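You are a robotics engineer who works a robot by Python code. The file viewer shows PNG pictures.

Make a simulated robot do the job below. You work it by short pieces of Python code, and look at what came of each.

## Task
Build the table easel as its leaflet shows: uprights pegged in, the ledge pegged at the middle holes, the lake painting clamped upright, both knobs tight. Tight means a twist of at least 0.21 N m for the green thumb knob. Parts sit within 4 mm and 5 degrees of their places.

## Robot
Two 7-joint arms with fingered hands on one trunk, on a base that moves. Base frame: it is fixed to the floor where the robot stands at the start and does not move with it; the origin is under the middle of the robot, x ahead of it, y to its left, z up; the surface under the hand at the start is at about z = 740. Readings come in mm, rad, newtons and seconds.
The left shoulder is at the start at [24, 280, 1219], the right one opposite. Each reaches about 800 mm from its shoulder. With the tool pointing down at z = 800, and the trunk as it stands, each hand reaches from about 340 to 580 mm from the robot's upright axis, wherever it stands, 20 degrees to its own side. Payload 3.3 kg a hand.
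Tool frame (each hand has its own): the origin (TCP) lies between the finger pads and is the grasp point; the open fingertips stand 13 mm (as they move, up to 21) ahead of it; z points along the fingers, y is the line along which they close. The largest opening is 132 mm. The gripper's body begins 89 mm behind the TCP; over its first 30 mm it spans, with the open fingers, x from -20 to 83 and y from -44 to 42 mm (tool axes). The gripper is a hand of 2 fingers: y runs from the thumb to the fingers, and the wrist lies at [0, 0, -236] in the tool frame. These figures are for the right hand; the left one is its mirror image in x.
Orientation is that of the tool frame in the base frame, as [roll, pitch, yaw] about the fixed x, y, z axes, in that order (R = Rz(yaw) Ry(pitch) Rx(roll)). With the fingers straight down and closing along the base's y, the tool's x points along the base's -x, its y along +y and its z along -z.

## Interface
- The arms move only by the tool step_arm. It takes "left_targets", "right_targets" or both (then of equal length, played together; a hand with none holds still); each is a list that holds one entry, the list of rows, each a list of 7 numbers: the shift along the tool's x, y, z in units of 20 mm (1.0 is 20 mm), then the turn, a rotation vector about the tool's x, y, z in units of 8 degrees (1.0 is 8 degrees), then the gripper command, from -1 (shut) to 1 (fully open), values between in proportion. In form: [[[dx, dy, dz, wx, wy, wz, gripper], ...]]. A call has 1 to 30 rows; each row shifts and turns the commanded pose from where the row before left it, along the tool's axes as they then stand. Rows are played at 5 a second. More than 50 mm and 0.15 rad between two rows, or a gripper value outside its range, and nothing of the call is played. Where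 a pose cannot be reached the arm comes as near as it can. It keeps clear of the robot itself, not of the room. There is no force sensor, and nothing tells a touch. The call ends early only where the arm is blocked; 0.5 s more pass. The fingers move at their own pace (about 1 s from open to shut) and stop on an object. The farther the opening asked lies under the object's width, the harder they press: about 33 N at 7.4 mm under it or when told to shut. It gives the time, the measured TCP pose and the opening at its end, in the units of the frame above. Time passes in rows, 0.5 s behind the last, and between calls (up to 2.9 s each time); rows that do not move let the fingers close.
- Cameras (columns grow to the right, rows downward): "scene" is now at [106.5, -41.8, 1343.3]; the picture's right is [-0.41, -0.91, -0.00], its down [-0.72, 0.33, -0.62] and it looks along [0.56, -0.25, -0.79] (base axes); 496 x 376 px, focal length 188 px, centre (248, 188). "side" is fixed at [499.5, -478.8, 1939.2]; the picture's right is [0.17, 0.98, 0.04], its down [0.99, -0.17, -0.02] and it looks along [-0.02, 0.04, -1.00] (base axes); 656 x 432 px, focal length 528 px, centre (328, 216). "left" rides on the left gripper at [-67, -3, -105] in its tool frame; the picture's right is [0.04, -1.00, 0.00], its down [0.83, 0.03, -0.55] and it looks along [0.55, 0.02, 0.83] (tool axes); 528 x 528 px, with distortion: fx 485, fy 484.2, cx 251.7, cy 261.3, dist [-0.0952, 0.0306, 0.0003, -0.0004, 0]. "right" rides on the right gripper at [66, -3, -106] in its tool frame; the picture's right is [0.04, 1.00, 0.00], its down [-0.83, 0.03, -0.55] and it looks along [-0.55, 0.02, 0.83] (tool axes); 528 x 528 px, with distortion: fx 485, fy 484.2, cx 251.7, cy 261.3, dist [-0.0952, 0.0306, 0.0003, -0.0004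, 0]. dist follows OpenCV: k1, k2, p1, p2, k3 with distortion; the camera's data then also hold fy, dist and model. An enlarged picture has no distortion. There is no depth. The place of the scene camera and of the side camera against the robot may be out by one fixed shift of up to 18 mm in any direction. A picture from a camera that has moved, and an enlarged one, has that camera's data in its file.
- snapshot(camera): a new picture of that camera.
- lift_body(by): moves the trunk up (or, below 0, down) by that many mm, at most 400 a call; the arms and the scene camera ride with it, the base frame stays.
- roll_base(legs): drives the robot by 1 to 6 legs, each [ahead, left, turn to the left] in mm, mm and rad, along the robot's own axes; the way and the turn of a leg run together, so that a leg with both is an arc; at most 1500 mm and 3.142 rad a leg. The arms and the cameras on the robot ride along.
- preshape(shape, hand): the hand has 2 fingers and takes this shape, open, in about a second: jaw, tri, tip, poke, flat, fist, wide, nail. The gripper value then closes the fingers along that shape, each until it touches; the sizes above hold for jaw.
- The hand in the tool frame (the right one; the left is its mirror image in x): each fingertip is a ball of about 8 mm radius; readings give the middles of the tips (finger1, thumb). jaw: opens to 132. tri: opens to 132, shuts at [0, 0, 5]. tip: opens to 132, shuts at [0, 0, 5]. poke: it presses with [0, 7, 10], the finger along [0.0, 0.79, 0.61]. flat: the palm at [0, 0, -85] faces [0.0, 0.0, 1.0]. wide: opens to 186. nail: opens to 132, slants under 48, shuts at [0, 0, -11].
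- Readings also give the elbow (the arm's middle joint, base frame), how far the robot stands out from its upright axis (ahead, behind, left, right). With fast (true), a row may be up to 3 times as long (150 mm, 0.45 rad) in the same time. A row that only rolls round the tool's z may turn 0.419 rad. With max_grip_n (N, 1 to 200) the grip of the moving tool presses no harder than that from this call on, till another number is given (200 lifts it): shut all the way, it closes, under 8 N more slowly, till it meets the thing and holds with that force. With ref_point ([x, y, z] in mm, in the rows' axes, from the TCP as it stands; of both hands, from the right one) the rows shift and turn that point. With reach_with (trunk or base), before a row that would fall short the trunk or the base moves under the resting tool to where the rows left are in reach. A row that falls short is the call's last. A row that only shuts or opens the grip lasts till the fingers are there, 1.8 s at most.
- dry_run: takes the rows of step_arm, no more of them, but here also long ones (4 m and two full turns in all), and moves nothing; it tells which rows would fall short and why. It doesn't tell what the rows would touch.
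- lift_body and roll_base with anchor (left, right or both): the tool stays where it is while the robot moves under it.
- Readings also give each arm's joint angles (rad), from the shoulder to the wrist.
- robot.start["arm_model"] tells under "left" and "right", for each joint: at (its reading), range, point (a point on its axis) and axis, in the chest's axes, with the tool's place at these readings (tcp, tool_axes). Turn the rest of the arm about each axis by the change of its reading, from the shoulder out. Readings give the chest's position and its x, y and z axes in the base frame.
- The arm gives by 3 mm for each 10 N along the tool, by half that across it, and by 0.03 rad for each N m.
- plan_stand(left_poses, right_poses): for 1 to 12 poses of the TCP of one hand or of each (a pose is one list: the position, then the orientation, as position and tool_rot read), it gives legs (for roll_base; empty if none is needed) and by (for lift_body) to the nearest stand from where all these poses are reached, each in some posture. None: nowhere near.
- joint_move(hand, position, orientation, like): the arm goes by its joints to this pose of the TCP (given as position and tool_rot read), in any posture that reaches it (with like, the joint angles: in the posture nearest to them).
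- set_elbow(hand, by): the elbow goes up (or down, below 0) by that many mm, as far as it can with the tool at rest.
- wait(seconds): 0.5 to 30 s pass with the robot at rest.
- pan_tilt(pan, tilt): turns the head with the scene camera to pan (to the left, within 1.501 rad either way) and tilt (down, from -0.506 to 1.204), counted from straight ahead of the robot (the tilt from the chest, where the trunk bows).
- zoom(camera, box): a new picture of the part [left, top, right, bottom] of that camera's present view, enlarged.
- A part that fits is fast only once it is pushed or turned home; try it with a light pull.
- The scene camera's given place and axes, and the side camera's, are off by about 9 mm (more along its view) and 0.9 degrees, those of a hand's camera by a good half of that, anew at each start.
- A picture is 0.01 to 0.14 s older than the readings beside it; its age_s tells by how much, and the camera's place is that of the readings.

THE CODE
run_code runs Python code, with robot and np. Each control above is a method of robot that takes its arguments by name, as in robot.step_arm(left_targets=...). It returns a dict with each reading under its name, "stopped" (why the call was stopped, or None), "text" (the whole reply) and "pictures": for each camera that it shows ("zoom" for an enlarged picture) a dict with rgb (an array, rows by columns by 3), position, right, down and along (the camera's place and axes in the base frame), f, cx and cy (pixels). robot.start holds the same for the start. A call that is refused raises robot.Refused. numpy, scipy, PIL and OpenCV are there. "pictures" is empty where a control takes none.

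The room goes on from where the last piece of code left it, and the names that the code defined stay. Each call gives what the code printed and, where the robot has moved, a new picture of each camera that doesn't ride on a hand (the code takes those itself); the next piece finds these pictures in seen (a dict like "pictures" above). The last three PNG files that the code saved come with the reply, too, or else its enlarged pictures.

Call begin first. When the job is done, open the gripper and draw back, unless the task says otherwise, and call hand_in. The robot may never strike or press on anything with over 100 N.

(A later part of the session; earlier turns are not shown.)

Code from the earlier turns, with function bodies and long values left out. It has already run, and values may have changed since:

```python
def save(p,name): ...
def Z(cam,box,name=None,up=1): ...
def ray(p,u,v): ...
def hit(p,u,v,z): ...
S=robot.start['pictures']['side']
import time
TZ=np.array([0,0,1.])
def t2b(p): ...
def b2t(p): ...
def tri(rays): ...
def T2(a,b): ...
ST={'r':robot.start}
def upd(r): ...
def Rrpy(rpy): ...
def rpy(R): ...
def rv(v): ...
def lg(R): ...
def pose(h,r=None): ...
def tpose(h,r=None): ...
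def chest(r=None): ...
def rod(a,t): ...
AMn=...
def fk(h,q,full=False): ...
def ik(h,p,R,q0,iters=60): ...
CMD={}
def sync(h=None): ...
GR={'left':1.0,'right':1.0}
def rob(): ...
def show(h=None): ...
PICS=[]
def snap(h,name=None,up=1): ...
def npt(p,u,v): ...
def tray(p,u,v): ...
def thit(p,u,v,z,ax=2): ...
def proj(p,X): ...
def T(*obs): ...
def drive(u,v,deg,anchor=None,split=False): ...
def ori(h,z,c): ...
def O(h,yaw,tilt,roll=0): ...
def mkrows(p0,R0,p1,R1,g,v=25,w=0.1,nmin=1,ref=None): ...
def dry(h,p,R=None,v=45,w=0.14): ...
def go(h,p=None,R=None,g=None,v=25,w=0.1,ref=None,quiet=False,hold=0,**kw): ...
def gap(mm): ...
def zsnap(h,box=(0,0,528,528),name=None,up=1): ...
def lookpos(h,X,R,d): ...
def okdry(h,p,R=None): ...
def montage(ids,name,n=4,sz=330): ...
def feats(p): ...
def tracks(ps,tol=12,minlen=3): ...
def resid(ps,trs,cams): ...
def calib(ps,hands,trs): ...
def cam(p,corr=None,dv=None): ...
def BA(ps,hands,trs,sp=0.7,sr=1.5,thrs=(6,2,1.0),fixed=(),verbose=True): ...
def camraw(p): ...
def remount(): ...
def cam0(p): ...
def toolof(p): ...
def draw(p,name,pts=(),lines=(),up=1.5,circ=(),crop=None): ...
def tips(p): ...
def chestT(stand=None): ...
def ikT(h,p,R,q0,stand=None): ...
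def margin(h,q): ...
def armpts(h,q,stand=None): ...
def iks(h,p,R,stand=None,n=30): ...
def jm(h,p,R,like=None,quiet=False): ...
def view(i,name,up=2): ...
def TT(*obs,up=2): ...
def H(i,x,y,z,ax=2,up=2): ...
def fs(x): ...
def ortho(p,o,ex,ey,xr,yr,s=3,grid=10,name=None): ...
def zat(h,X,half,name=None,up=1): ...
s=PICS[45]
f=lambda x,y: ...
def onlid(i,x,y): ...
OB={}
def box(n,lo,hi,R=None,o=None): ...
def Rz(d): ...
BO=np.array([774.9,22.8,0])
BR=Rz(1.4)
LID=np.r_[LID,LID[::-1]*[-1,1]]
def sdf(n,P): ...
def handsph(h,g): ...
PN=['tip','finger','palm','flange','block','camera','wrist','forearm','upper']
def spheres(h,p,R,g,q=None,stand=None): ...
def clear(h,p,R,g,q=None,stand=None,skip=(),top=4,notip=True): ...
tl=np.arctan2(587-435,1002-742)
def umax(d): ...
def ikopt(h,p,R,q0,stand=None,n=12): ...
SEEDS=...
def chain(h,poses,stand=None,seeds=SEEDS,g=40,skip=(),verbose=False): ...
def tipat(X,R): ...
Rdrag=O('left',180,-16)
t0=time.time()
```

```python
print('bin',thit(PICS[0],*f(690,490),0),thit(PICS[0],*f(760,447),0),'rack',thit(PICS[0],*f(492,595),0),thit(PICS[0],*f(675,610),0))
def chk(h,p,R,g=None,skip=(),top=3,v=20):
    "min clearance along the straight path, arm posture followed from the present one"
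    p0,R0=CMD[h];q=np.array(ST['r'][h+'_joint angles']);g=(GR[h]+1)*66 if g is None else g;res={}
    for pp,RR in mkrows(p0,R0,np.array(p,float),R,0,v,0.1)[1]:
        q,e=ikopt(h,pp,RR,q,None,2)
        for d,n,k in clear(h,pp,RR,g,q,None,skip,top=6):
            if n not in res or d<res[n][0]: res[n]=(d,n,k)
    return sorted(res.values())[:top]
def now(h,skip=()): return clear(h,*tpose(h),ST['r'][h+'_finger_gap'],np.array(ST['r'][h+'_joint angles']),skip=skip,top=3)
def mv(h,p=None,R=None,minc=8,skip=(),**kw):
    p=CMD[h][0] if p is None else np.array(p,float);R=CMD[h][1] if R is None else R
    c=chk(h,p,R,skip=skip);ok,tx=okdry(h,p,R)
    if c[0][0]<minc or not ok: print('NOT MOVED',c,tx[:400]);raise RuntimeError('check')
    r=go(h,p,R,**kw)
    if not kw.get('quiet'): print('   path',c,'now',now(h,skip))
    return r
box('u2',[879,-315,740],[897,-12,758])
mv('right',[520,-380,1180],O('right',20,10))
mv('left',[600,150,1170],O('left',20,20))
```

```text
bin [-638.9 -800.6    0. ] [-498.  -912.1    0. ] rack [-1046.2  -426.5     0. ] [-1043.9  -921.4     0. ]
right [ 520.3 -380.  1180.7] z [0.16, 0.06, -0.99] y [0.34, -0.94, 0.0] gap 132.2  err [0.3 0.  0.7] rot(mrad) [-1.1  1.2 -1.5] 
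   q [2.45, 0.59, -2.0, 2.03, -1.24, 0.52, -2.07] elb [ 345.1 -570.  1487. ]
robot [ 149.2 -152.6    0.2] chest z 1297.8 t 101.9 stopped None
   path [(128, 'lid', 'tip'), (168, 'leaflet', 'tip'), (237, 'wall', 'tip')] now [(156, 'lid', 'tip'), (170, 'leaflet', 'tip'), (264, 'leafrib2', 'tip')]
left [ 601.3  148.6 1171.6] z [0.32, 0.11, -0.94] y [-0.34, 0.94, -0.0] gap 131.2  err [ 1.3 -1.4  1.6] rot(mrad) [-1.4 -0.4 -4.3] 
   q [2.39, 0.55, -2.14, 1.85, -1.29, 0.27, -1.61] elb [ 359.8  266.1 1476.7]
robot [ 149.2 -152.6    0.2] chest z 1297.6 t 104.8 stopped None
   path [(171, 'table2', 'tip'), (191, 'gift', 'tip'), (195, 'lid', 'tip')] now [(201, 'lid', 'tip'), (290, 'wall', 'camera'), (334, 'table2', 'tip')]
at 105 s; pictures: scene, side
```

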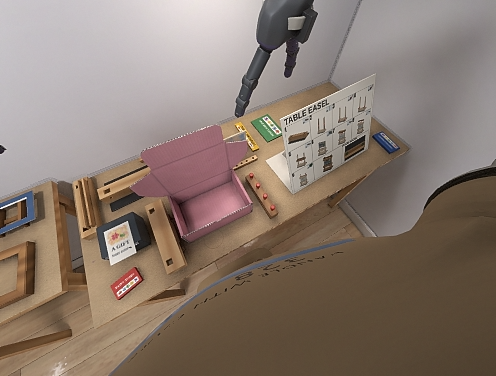

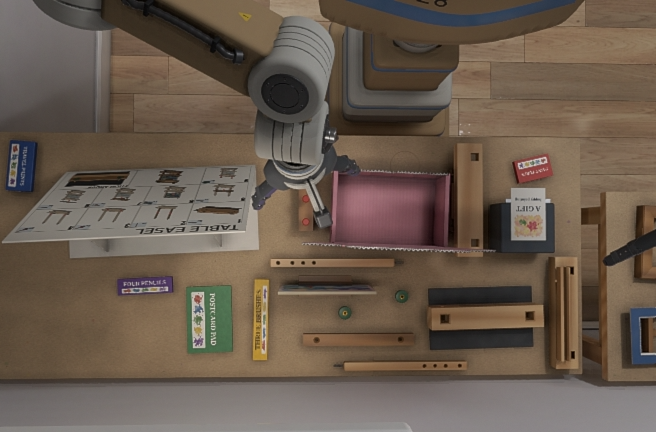

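```python
drive(150,-330,0);drive(150,-330,-62);r=drive(180,-330,-62);show();print(r['stands out'])
upd(robot.pan_tilt(pan=1.25,tilt=0.85))
for sk in (SEEDS[:3],):
    chain('left',[(tipat([858,-256,900],Rdrag),Rdrag),(tipat([858,-256,750],Rdrag),Rdrag),(tipat([911,-160,750],Rdrag),Rdrag),(tipat([856,-256,751],O('left',90,0)),O('left',90,0)),([856,-20,1060],O('left',90,0)),([775,-72,1050],O('left',180,0))],None,sk,verbose=True)
```

```text
left [ 659.7 -592.7 1169.5] z [0.25, -0.23, -0.94] y [0.67, 0.74, 0.0] gap 131.2  err [0. 0. 0.] rot(mrad) [0. 0. 0.] 
   q [2.4, 0.56, -2.14, 1.85, -1.29, 0.27, -1.61] elb [ 648.  -324.2 1477.4]
right [ 154.4 -768.4 1181.8] z [0.13, -0.11, -0.99] y [-0.67, -0.74, -0.0] gap 132.2  err [0. 0. 0.] rot(mrad) [0. 0. 0.] 
   q [2.45, 0.59, -2.0, 2.04, -1.24, 0.52, -2.06] elb [ -95.6 -702.9 1485.6]
robot [ 186.7 -331.   -62. ] chest z 1297.2 t 111.1 stopped None
[495.0, 307.0, 486.0, 490.0]
score 0.20 margin 0.20 (np.float64(25.046304677574767), 'wall')
   [-0.17, 1.73, -0.48, 1.79, -0.82, -0.25, 1.27]
   [0.46, 1.28, -1.29, 1.32, -0.57, -0.31, 1.01]
   [0.28, 1.32, -1.27, 1.02, -0.4, 0.01, 0.87]
   [0.83, 1.16, -1.67, 0.92, -0.75, 0.21, -0.62]
   [0.31, 2.21, -1.35, 1.39, -0.68, 0.75, -0.84]
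   [0.62, 2.36, -1.32, 1.91, -0.87, 0.42, 0.87]
at 113 s; pictures: scene, side
```

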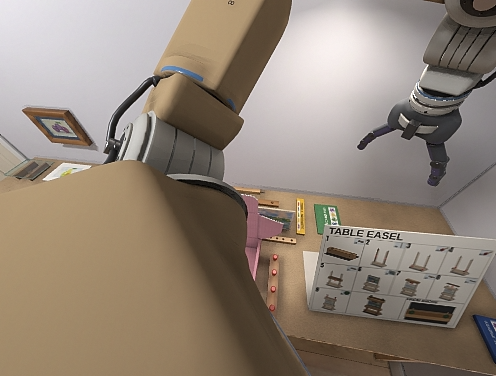

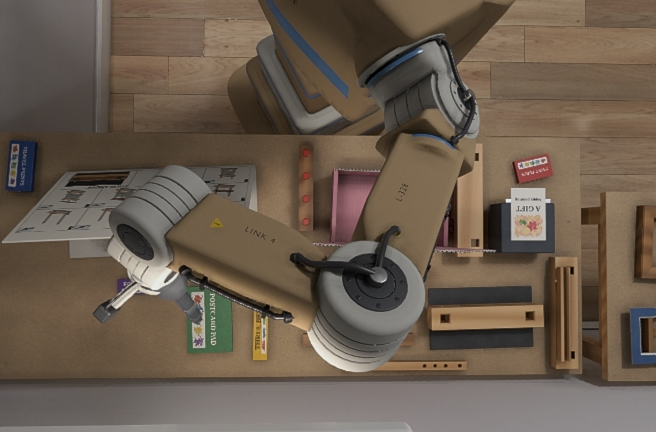

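```python
zsnap('scene',(300,215,496,335),'a.png',2.2)
mv('left',[740,-400,1130],O('left',40,0),quiet=True)
mv('left',[790,-300,1100],O('left',115,0),quiet=True)
mv('left',[820,-256,1080],Rdrag,quiet=True)
mv('left',[840,-256,930],Rdrag,g=gap(90))
s=snap('left','b.png',2);print(s['id'])
```

```text
NOT MOVED [(69, 'wall', 'finger'), (93, 'lid', 'tip'), (204, 'leaflet', 'tip')] left hand would fall short: row 1, 2, 3, 4, 5, 6, 7, 8, 9 (row 1: joint 3, 5 at its end (1 is at the shoulder); short by 7.0 mm and 0.07 rad; another posture of the arm reaches the last pose; with reach_with the robot looks for a place from which the rows are in reach)
left fingertips at the last pose, as now bent (base frame): [[657.0, -449.0, 1095.0], [800.0, -410.0, 1095.0]]
Traceback (most recent call last):
  File "code36", line 4, in <module>
    mv('left',[790,-300,1100],O('left',115,0),quiet=True)
    ~~^^^^^^^^^^^^^^^^^^^^^^^^^^^^^^^^^^^^^^^^^^^^^^^^^^^
  File "code34", line 15, in mv
    if c[0][0]<minc or not ok: print('NOT MOVED',c,tx[:400]);raise RuntimeError('check')
                                                             ^^^^^^^^^^^^^^^^^^^^^^^^^^^
RuntimeError: check
at 117 s; pictures: scene, side, a.png
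```

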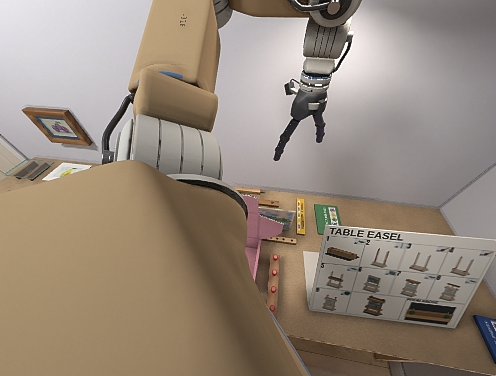

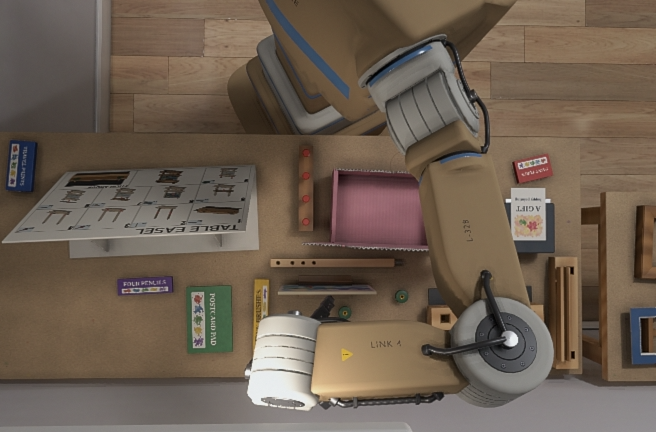

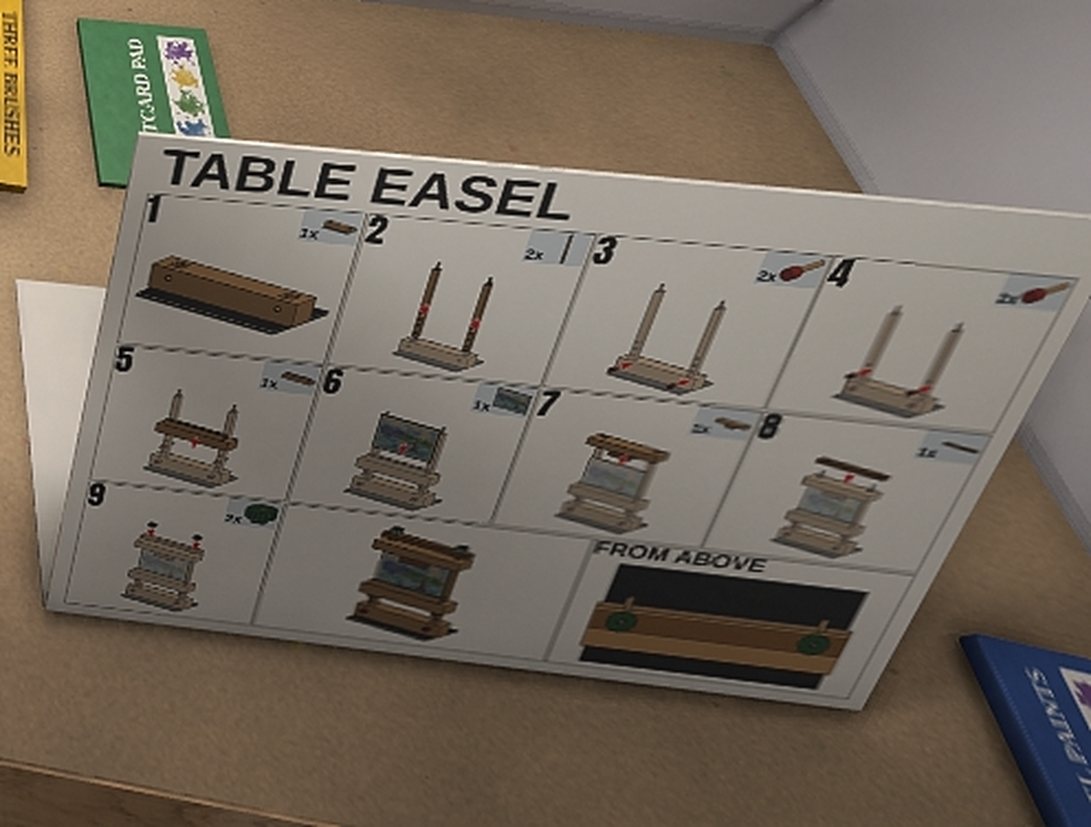

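```python
show('left')
def fkT(h,q,stand=None):
    c,Rc=chestT(stand);p,R=fk(h,q);return c+Rc@p,Rc@R
def jchk(h,q1,g=None,skip=(),q0=None):
    q0=np.array(ST['r'][h+'_joint angles']) if q0 is None else q0;g=(GR[h]+1)*66 if g is None else g;res={};P=[]
    for t in np.linspace(0,1,25):
        q=q0+(q1-q0)*t;p,R=fkT(h,q);P.append(p)
        for d,n,k in clear(h,p,R,g,q,None,skip,top=6):
            if n not in res or d<res[n][0]: res[n]=(d,n,k)
    P=np.array(P);return sorted(res.values())[:3],P.min(0),P.max(0)
for tp,R in (([790,-330,1060],O('left',115,0)),([790,-300,1050],Rdrag),([800,-280,980],Rdrag)):
    for s_ in (ST['r']['left_joint angles'],[-0.17,1.73,-0.48,1.79,-0.82,-0.25,1.27],[0.8,1.3,-1.3,1.8,-0.8,0,1]):
        q,e=ikopt('left',tp,R,s_);print(np.round(q,2).tolist(),round(e,1),jchk('left',q))
```

```text
left [ 739.7 -400.6 1128.6] z [-0.0, 0.0, -1.0] y [-0.64, 0.76, 0.0] gap 131.2  err [-0.3 -0.6 -1.4] rot(mrad) [2.2 4.5 2.1] 
   q [2.66, 1.03, -2.51, 1.88, -1.48, 0.47, -0.74] elb [ 698.7 -193.5 1433.1]
robot [ 186.5 -330.9  -62. ] chest z 1297.8 t 117.2 stopped None
[2.46, 1.24, -2.54, 1.73, -1.44, 0.24, 0.33] 32.1 ([(64, 'wall', 'finger'), (97, 'lid', 'tip'), (156, 'painting', 'tip')], array([ 741.1, -395.8, 1041.3]), array([ 795.1, -355.4, 1129.7]))
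[-0.24, 2.18, -0.13, 1.89, -0.98, 0.43, 0.44] 0.0 ([(38, 'lid', 'finger'), (67, 'wall', 'finger'), (89, 'painting', 'tip')], array([ 659.9, -421.8,  999. ]), array([ 792.7, -290. , 1129.7]))
[2.46, 1.24, -2.54, 1.73, -1.44, 0.24, 0.33] 32.1 ([(64, 'wall', 'finger'), (97, 'lid', 'tip'), (156, 'painting', 'tip')], array([ 741.1, -395.8, 1041.3]), array([ 795.1, -355.4, 1129.7]))
[2.43, 1.3, -2.54, 2.04, -1.44, -0.14, 1.74] 56.9 ([(82, 'wall', 'tip'), (94, 'lid', 'tip'), (147, 'leaflet', 'tip')], array([ 741.1, -395.8, 1016.6]), array([ 799.1, -344.2, 1129.7]))
[-0.03, 2.15, -0.3, 2.24, -1.0, -0.02, 1.75] 0.0 ([(50, 'lid', 'camera'), (71, 'leaflet', 'tip'), (80, 'painting', 'tip')], array([ 664.9, -418.6,  985.5]), array([ 790. , -281. , 1129.7]))
[-0.04, 2.16, -0.3, 2.24, -0.99, -0.01, 1.75] 0.1 ([(50, 'lid', 'camera'), (72, 'leaflet', 'tip'), (79, 'painting', 'tip')], array([ 664.7, -418.5,  985.1]), array([ 790. , -280.4, 1129.7]))
[2.37, 1.56, -2.54, 2.04, -1.44, -0.36, 1.56] 24.7 ([(72, 'wall', 'tip'), (74, 'lid', 'camera'), (109, 'painting', 'tip')], array([ 741.1, -395.8,  963.4]), array([ 804.9, -296.5, 1129.7]))
[-0.13, 2.0, -0.43, 2.16, -0.89, -0.21, 1.63] 0.0 ([(19, 'lid', 'tip'), (51, 'painting', 'tip'), (70, 'leaflet', 'tip')], array([ 669.2, -421.1,  942.6]), array([ 799.9, -272.1, 1129.7]))
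[-0.13, 2.0, -0.43, 2.16, -0.89, -0.21, 1.63] 0.0 ([(19, 'lid', 'tip'), (51, 'painting', 'tip'), (70, 'leaflet', 'tip')], array([ 669.2, -421.1,  942.6]), array([ 799.9, -272.1, 1129.7]))
at 117 s; pictures: none, as the robot has not moved
```

```python
R=O('left',115,0);tp=[780,-380,1110]
q,e=ikopt('left',tp,R,[-0.24, 2.18, -0.13, 1.89, -0.98, 0.43, 0.44]);print(np.round(q,2).tolist(),e,jchk('left',q))
jm('left',tp,R,q)
mv('left',[810,-300,1030],Rdrag,quiet=True)
mv('left',[840,-256,930],Rdrag,g=gap(90))
s=snap('left','b.png',2);print(s['id'])
```

```text
[-0.34, 2.3, 0.09, 1.82, -1.05, 0.57, 0.52] 0.001977642807874584 ([(51, 'lid', 'tip'), (63, 'wall', 'finger'), (105, 'leaflet', 'tip')], array([ 663.5, -422.8, 1023.6]), array([ 798.2, -297.1, 1129.7]))
left [ 778.7 -380.5 1108.7] z [-0.0, 0.0, -1.0] y [-0.91, -0.42, 0.0] gap 131.2  err [-1.3 -0.5 -1.3] rot(mrad) [2.5 4.  2.1] 
   q [-0.32, 2.29, 0.08, 1.82, -1.06, 0.57, 0.51] elb [ 676.4 -198.9 1472.1]
robot [ 186.5 -330.9  -62. ] chest z 1298.2 t 122.2 stopped None
left [ 839.5 -256.2  930.2] z [0.27, 0.0, -0.96] y [-0.0, -1.0, -0.0] gap 89.7  err [-0.5 -0.2  0.2] rot(mrad) [ 3.5  1.3 -0.3] 
   q [0.03, 1.8, -0.64, 1.92, -0.86, -0.25, 1.35] elb [ 706.4 -105.5 1351.8]
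robot [ 186.5 -330.9  -62. ] chest z 1297.9 t 126.6 stopped None
   path [(85, 'wall', 'tip'), (94, 'lid', 'camera'), (129, 'painting', 'tip')] now [(86, 'wall', 'tip'), (107, 'lid', 'camera'), (129, 'painting', 'tip')]
49
at 127 s; pictures: scene, side, b.png
```

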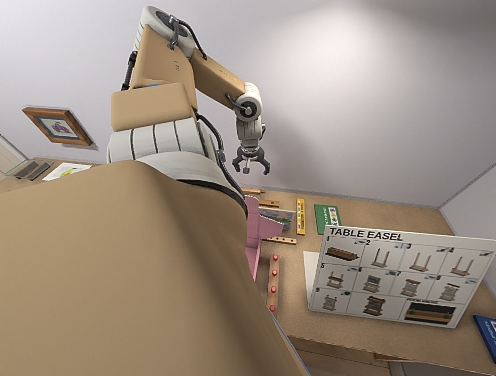

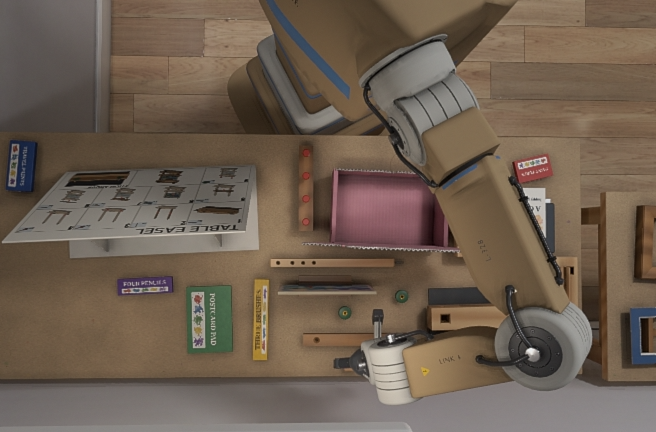

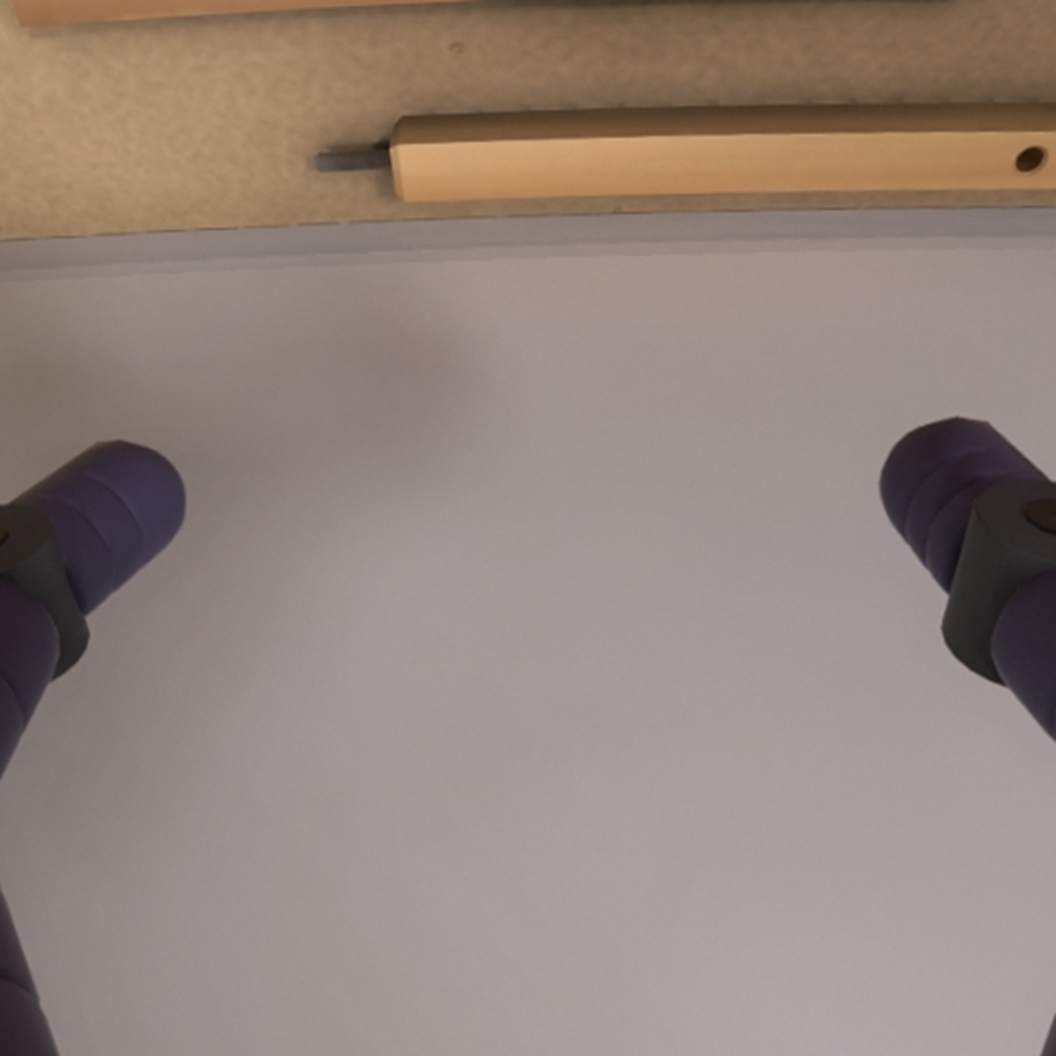

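```python
print(H(49,399,140,758),H(49,403,201,758),H(49,1030,158,758),H(49,315,162,749),H(49,20,27,756),H(49,700,212,740))
mv('left',tipat([857,-259,800],Rdrag),Rdrag,v=15)
s=snap('left');draw(s,'a.png',lines=[[(816,-384,756),(842,-384,756),(842,-134,756),(816,-134,756),(816,-384,756)],[(879,-291,758),(897,-291,758),(897,-12,758),(879,-12,758),(879,-291,758)]],up=2)
```

```text
[ 879.2 -288.4  758. ] [ 898.1 -289.4  758. ] [ 889.  -110.7  758. ] [ 889.4 -314.6  749. ] [ 843.3 -382.3  756. ] [ 915.9 -199.7  740. ]
left [ 854.9 -259.3  805. ] z [0.27, 0.0, -0.96] y [-0.0, -1.0, -0.0] gap 89.8  err [-0.8 -0.3  0.2] rot(mrad) [ 3.5  1.3 -0.3] 
   q [0.02, 1.36, -0.62, 1.5, -0.79, -0.41, 0.98] elb [ 701.2 -107.8 1222.8]
robot [ 186.5 -330.9  -62. ] chest z 1297.9 t 128.9 stopped None
   path [(31, 'painting', 'camera'), (38, 'bar', 'tip'), (39, 'u2', 'tip')] now [(30, 'painting', 'camera'), (38, 'bar', 'tip'), (39, 'u2', 'tip')]
at 129 s; pictures: scene, side, a.png
```

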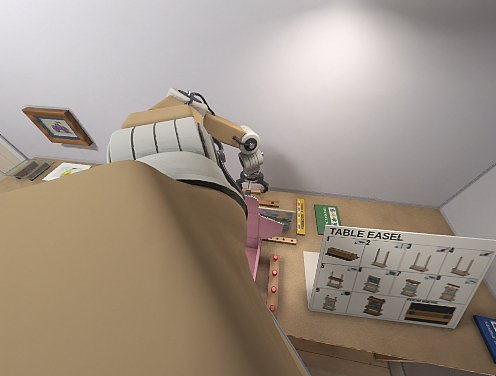

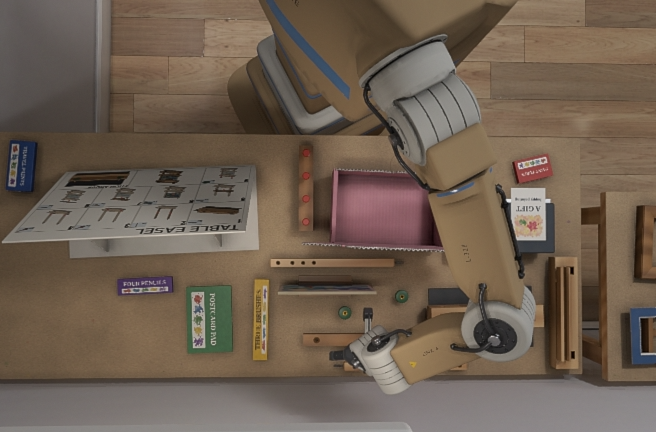

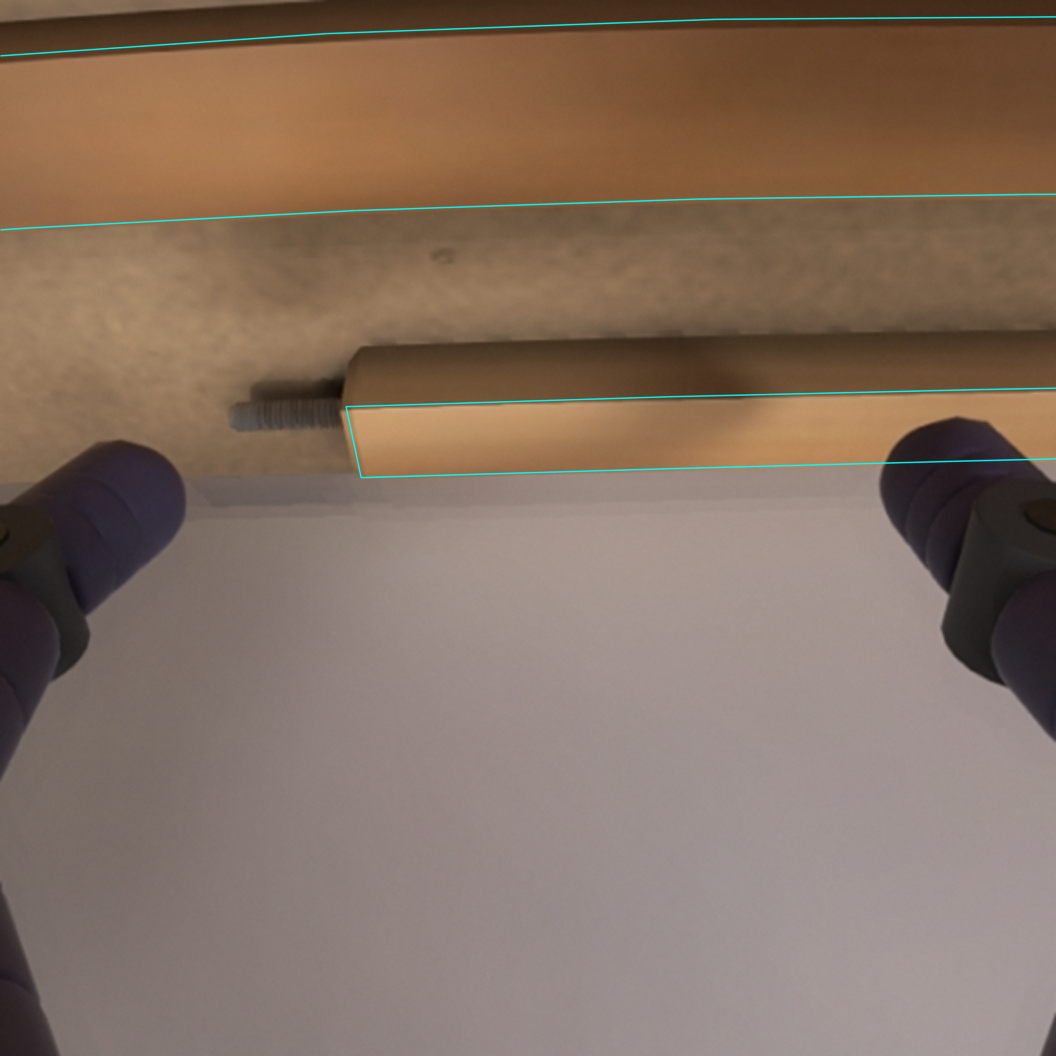

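```python
Rb=O('left',180,-3)
mv('left',tipat([857,-259,790],Rb),Rb,v=12,quiet=True)
mv('left',tipat([857,-259,751],Rb),Rb,v=8,minc=2)
mv('left',tipat([826,-259,751],Rb),Rb,v=4,skip=('bar',),minc=5)
go('left',tipat([831,-259,751],Rb),v=5,quiet=True)
box('bar',[791,-384,740],[817,-134,756])
mv('left',tipat([835,-259,800],Rb),Rb,v=10,minc=1,quiet=True)
s=snap('left');draw(s,'a.png',lines=[[(791,-384,756),(817,-384,756),(817,-134,756),(791,-134,756),(791,-384,756)]],up=1.5)
```

```text
left [ 858.9 -258.5  754.6] z [0.05, 0.0, -1.0] y [-0.0, -1.0, -0.0] gap 89.8  err [ 2.1  0.5 -1.4] rot(mrad) [ 2.6  1.4 -3.2] 
   q [0.34, 1.1, -0.69, 0.88, -1.0, -0.18, 0.58] elb [ 696.8 -164.9 1169. ]
robot [ 186.5 -330.9  -62. ] chest z 1297.8 t 131.3 stopped None
   path [(7, 'bar', 'finger'), (12, 'table', 'finger'), (14, 'u2', 'tip')] now [(8, 'bar', 'finger'), (10, 'table', 'finger'), (11, 'u2', 'tip')]
left [ 826.1 -259.2  754.8] z [0.06, 0.0, -1.0] y [-0.0, -1.0, -0.0] gap 89.8  err [ 0.4 -0.2 -1.2] rot(mrad) [ 0.6 -4.6 -2.3] 
   q [0.17, 1.16, -0.64, 1.15, -0.96, -0.23, 0.76] elb [ 695.9 -132.6 1172.9]
robot [ 186.5 -330.9  -62. ] chest z 1297.9 t 133.3 stopped None
   path [(12, 'table', 'finger'), (19, 'painting', 'camera'), (29, 'u2', 'tip')] now [(11, 'table', 'finger'), (19, 'painting', 'camera'), (35, 'knobA', 'finger')]
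at 135 s; pictures: scene, side, a.png
```

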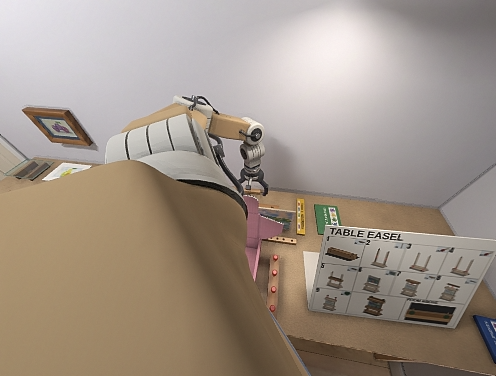

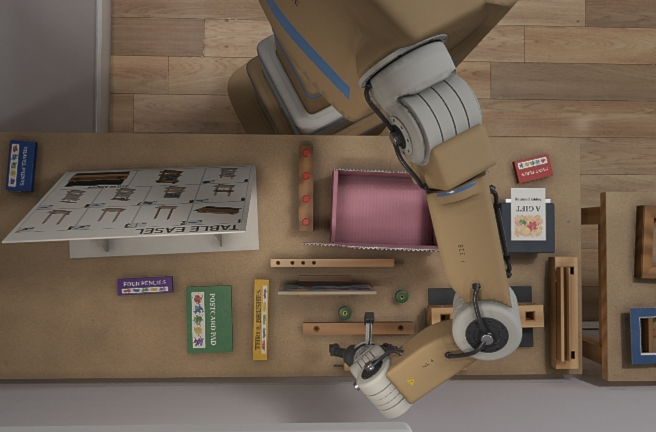

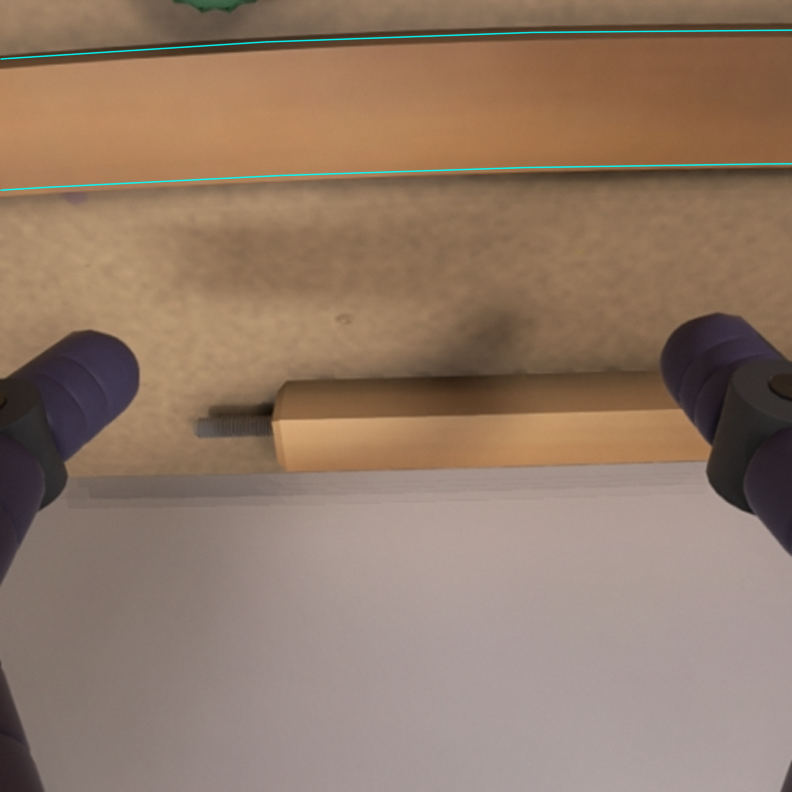

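```python
Rd=O('left',180,-18)
mv('left',tipat([880,-160,800],Rd),Rd,v=15)
mv('left',tipat([912,-160,775],Rd),Rd,v=8,minc=5)
mv('left',tipat([912,-160,751.5],Rd),Rd,v=6,minc=1)
mv('left',tipat([876,-160,751.5],Rd),Rd,v=4,skip=('u2',),minc=5)
go('left',tipat([882,-160,752],Rd),v=5,quiet=True)
box('u2',[848,-315,740],[866,-12,758])
mv('left',tipat([885,-160,800],Rd),Rd,v=10,minc=1,quiet=True)
mv('left',[820,-170,960],O('left',180,5),quiet=True)
s=snap('left');print(s['id']);draw(s,'a.png',lines=[[(848,-291,758),(866,-291,758),(866,-12,758),(848,-12,758),(848,-291,758)]],up=2)
```

```text
left [ 876.8 -158.3  804.3] z [0.31, 0.0, -0.95] y [-0.0, -1.0, -0.0] gap 89.8  err [-1.6  1.7 -0.5] rot(mrad) [ 2.5  0.2 -1.5] 
   q [-0.36, 1.57, -0.73, 1.46, -0.32, -0.18, 1.02] elb [ 704.   -95.6 1274.2]
robot [ 186.5 -330.9  -62. ] chest z 1297.9 t 137.3 stopped None
   path [(34, 'u2', 'tip'), (43, 'bar', 'tip'), (43, 'painting', 'camera')] now [(33, 'u2', 'tip'), (48, 'wall', 'tip'), (60, 'table', 'finger')]
left [ 910.6 -159.9  778.6] z [0.31, -0.0, -0.95] y [-0.0, -1.0, -0.0] gap 89.8  err [ 0.1  0.1 -1.2] rot(mrad) [ 0.6  0.2 -2.1] 
   q [-0.18, 1.37, -0.66, 1.16, -0.48, -0.11, 0.78] elb [ 696.2  -96.  1220.8]
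robot [ 186.5 -330.9  -62. ] chest z 1297.8 t 138.8 stopped None
   path [(14, 'u2', 'tip'), (15, 'wall', 'tip'), (35, 'table', 'finger')] now [(14, 'u2', 'tip'), (14, 'wall', 'tip'), (34, 'table', 'finger')]
left [ 911.3 -159.   757. ] z [0.31, 0.0, -0.95] y [-0.0, -1.0, -0.0] gap 89.8  err [0.8 1.  0.7] rot(mrad) [ 2.5  0.2 -1.5] 
   q [-0.11, 1.27, -0.68, 1.04, -0.49, -0.11, 0.69] elb [ 686.3 -103.  1196.4]
robot [ 186.5 -330.9  -62. ] chest z 1297.9 t 140.0 stopped None
   path [(4, 'u2', 'finger'), (12, 'table', 'finger'), (15, 'wall', 'tip')] now [(5, 'u2', 'finger'), (13, 'table', 'finger'), (14, 'wall', 'tip')]
left [ 878.9 -159.6  758.1] z [0.32, 0.0, -0.95] y [-0.01, -1.0, -0.01] gap 89.9  err [4.4 0.4 1.8] rot(mrad) [ 5.3 -6.9 -6.6] 
   q [-0.27, 1.35, -0.68, 1.27, -0.38, -0.2, 0.83] elb [ 688.2  -86.7 1215.5]
robot [ 186.6 -330.9  -62.1] chest z 1297.9 t 142.2 stopped None
   path [(12, 'table', 'finger'), (31, 'plate', 'finger'), (33, 'wall', 'tip')] now [(13, 'table', 'finger'), (36, 'plate', 'finger'), (46, 'wall', 'tip')]
52
at 147 s; pictures: scene, side, a.png
```

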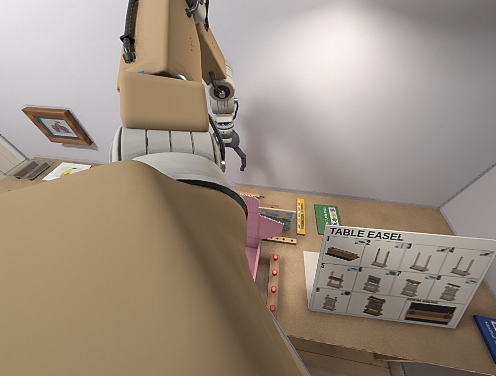

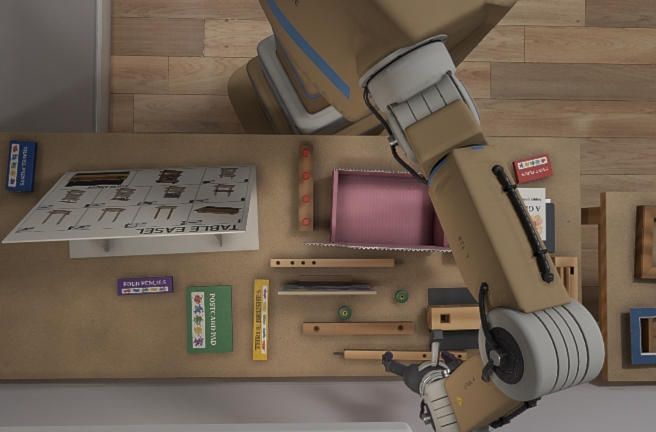

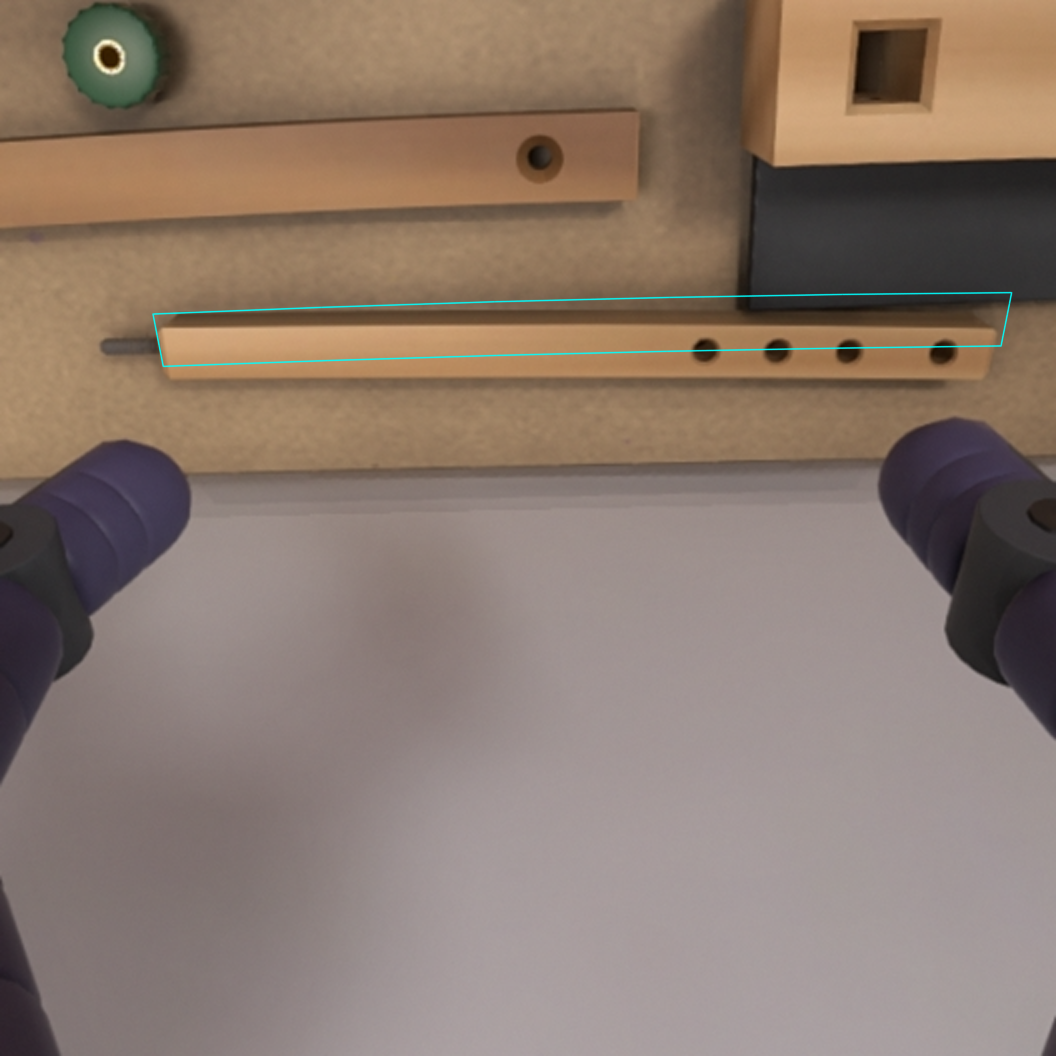

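```python
a=H(52,944,352,758);b=H(52,705,350,758);c=(H(52,170,326,758)+H(52,171,378,758))/2;print(a,b,c,H(52,992,352,758),H(52,540,158,756))
d2=(a-c);d2/=np.linalg.norm(d2);yaw2=np.degrees(np.arctan2(d2[1],d2[0]));print(yaw2)
top2=a-d2*260;G2=top2+d2*30;G2[2]=750.5;print(top2,G2)
box('u2',[-24,-9,740],[278,9,758],Rz(yaw2),[top2[0],top2[1],0])
Rg=O('left',yaw2,0)
mv('left',[840,-240,900],O('left',130,0),quiet=True,g=gap(32))
mv('left',tipat(G2+[0,0,50],Rg),Rg,v=15)
s=snap('left');draw(s,'a.png',pts=[G2+[0,0,7.5],top2],circ=[(G2+Rg[:,1]*24,8),(G2-Rg[:,1]*24,8)],up=1.5)
print(chk('left',tipat(G2,Rg),Rg))
```

```text
[868.  -30.9 758. ] [ 866.  -110.9  758. ] [ 861.4 -287.5  758. ] [868.3 -14.5 758. ] [ 804.5 -164.   756. ]
88.51519344948396
[ 861.3 -290.8  758. ] [ 862.1 -260.9  750.5]
left [ 862.2 -259.9  804.5] z [0.0, -0.0, -1.0] y [-1.0, 0.03, -0.0] gap 32.2  err [ 0.1  0.9 -1. ] rot(mrad) [-0.1 -3.6 -0.6] 
   q [0.42, 1.23, -0.72, 1.0, -1.16, -0.12, -0.92] elb [ 709.3 -155.3 1195.1]
robot [ 186.5 -330.9  -62. ] chest z 1291.9 t 152.6 stopped None
   path [(12, 'wall', 'finger'), (37, 'u2', 'tip'), (41, 'bar', 'tip')] now [(7, 'wall', 'wrist'), (36, 'u2', 'tip'), (40, 'bar', 'tip')]
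[(5, 'bar', 'finger'), (7, 'u2', 'tip'), (10, 'table', 'finger')]
at 153 s; pictures: scene, side, a.png
```

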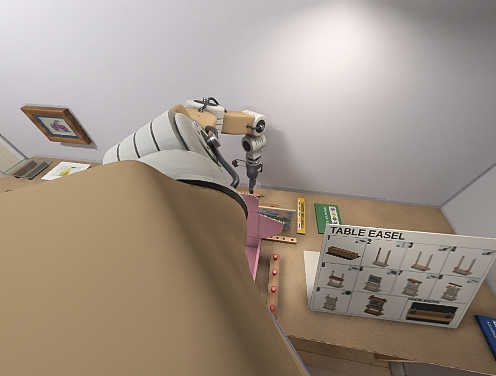

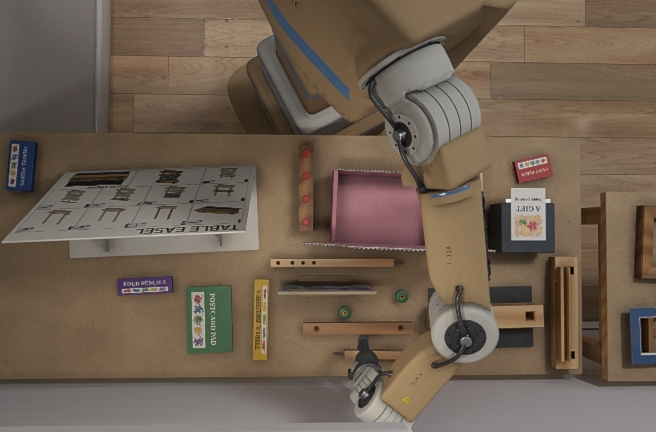

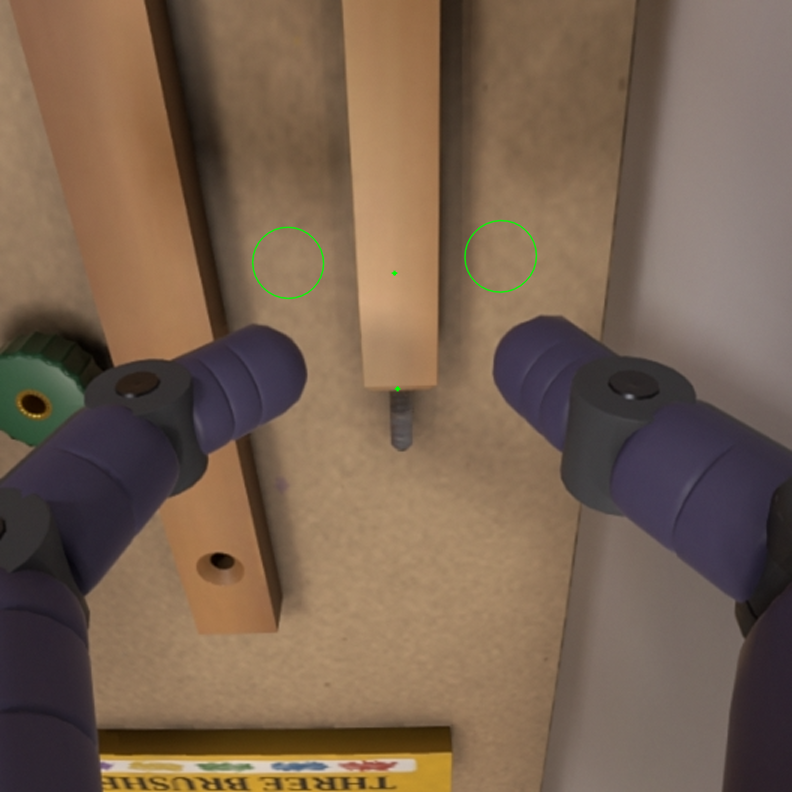

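```python
G2=G2+[0.6,0,0]
Rg2=rv(-d2*np.radians(3))@Rg;print(Rg2[:,2].tolist())
mv('left',tipat(G2+[0,0,20],Rg2),Rg2,v=10,minc=3,quiet=True)
mv('left',tipat(G2,Rg2),Rg2,v=6,minc=2)
go('left',g=-1,max_grip_n=5,hold=3)
print(ST['r']['left_fingertips'])
F2=G2+d2*248
def arc(th): t=np.radians(th);return F2-d2*248*np.cos(t)+TZ*248*np.sin(t)
for th in(5,12,20): go('left',tipat(arc(th),Rg2),Rg2,v=8,quiet=True)
show('left');print(ST['r']['left_fingertips'])
snap('left','a.png',1.5);zat('side',[865,-130,800],60,'b.png',1.5)
```

```text
[0.052318383467974065, -0.0013561221041444751, -0.9986295347545738]
left [ 861.  -258.7  756. ] z [0.05, 0.0, -1.0] y [-1.0, 0.03, -0.05] gap 32.2  err [-1.5  2.1  0.5] rot(mrad) [ 3.1  4.7 -1.6] 
   q [0.4, 1.1, -0.78, 0.84, -0.99, -0.13, -1.01] elb [ 696.8 -169.6 1167.6]
robot [ 186.5 -330.9  -62. ] chest z 1297.6 t 155.1 stopped None
   path [(4, 'bar', 'finger'), (6, 'u2', 'tip'), (8, 'table', 'finger')] now [(3, 'bar', 'finger'), (6, 'u2', 'tip'), (9, 'table', 'finger')]
left [ 861.  -258.9  755.8] z [0.05, 0.0, -1.0] y [-1.0, 0.03, -0.05] gap 14.2  err [-1.4  1.9  0.3] rot(mrad) [ 4.1  3.7 -0.6] 
   q [0.4, 1.1, -0.78, 0.84, -0.99, -0.14, -1.01] elb [ 696.8 -169.6 1167.6]
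robot [ 186.5 -330.9  -62. ] chest z 1297.6 t 156.8 stopped None
[[0.7, 16.2, 4.6], [-0.6, -14.2, 5.1]]
left [ 864.  -244.7  840. ] z [0.05, 0.0, -1.0] y [-1.0, 0.03, -0.05] gap 14.1  err [ 1.2  1.2 -0.3] rot(mrad) [ 3.1  3.7 -1.6] 
   q [0.28, 1.38, -0.68, 1.24, -1.1, -0.09, -0.77] elb [ 711.8 -121.3 1232.1]
robot [ 186.5 -330.9  -62. ] chest z 1297.6 t 160.4 stopped None
[[0.7, 16.2, 4.6], [-0.6, -14.2, 5.1]]
at 160 s; pictures: scene, side, a.png, b.png
```

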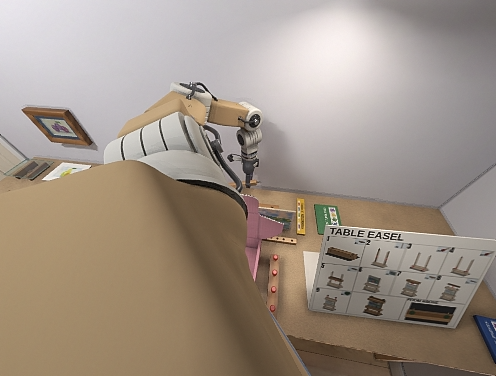

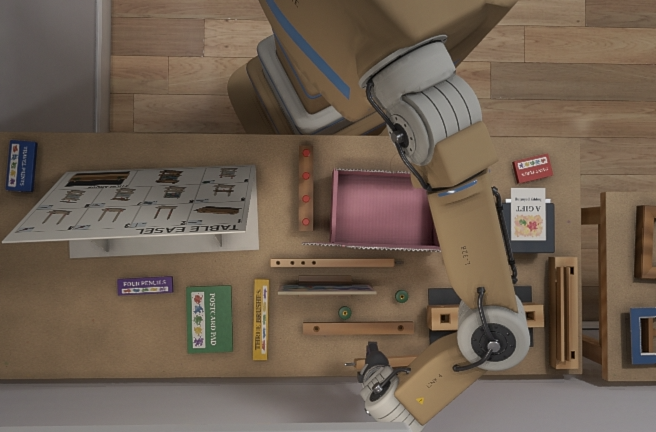

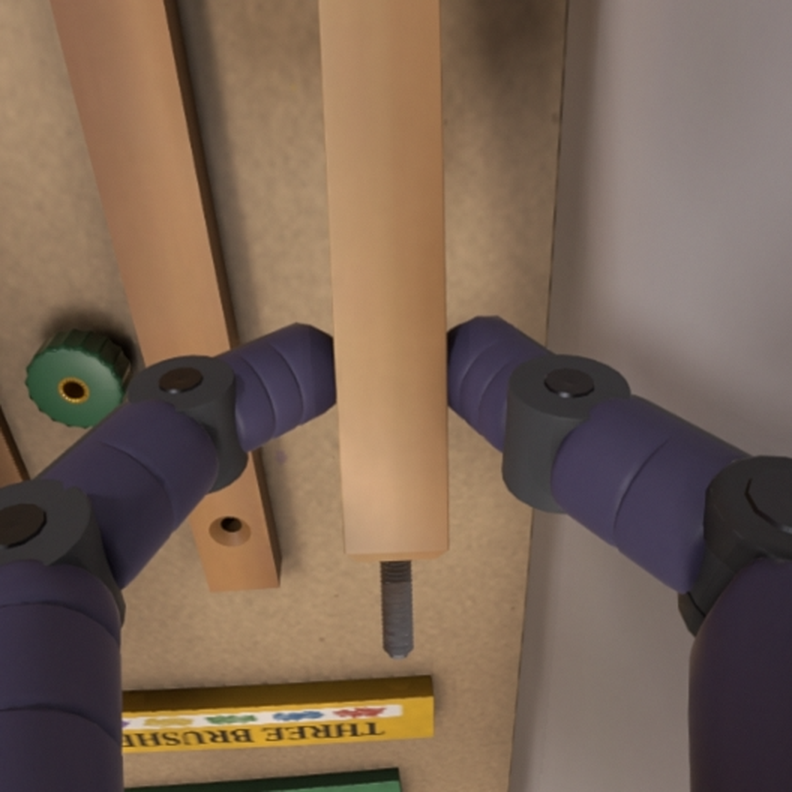

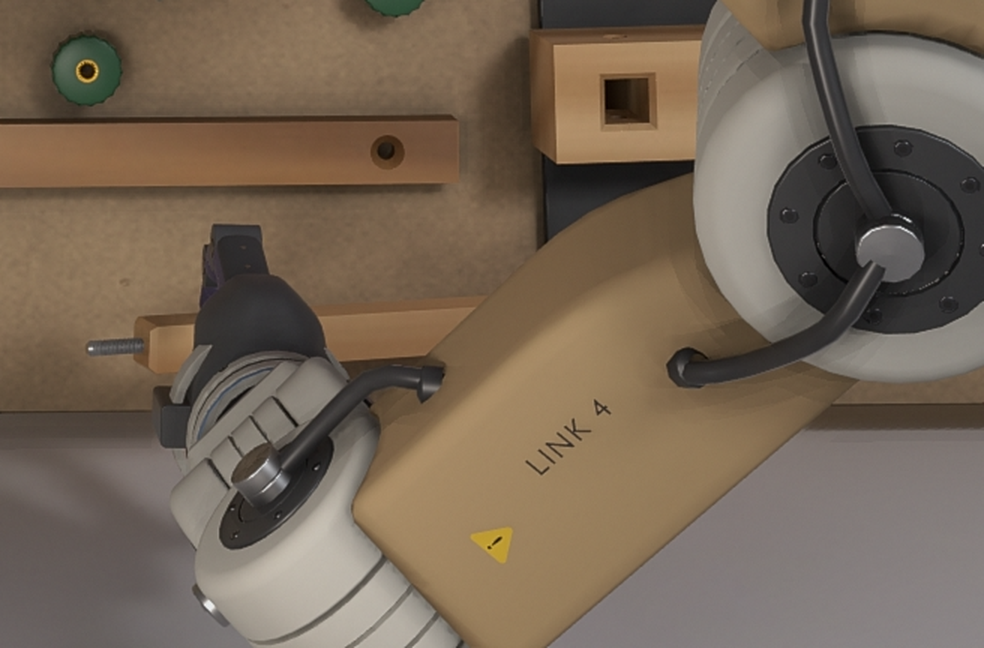

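```python
def arc(th): t=np.radians(th);return F2-d2*248*np.cos(t)-Rg2[:,2]*248*np.sin(t)
for th in(30,40,50,60,70,80):
    mv('left',tipat(arc(th),Rg2),Rg2,v=12,quiet=True,skip=('u2',),minc=4);print(th,now('left',('u2',)),ST['r']['left_finger_gap'])
snap('left','a.png',1.5)
```

```text
30 [(24, 'wall', 'finger'), (96, 'painting', 'finger'), (112, 'bar', 'tip')] 14.1
40 [(25, 'wall', 'finger'), (117, 'painting', 'finger'), (145, 'bar', 'tip')] 14.1
50 [(28, 'wall', 'finger'), (142, 'painting', 'finger'), (159, 'base', 'tip')] 14.1
60 [(29, 'wall', 'finger'), (172, 'base', 'tip'), (173, 'painting', 'finger')] 14.1
70 [(26, 'wall', 'finger'), (175, 'lid', 'finger'), (187, 'base', 'tip')] 14.1
80 [(25, 'wall', 'finger'), (179, 'lid', 'finger'), (198, 'base', 'tip')] 14.1
at 168 s; pictures: scene, side, a.png
```

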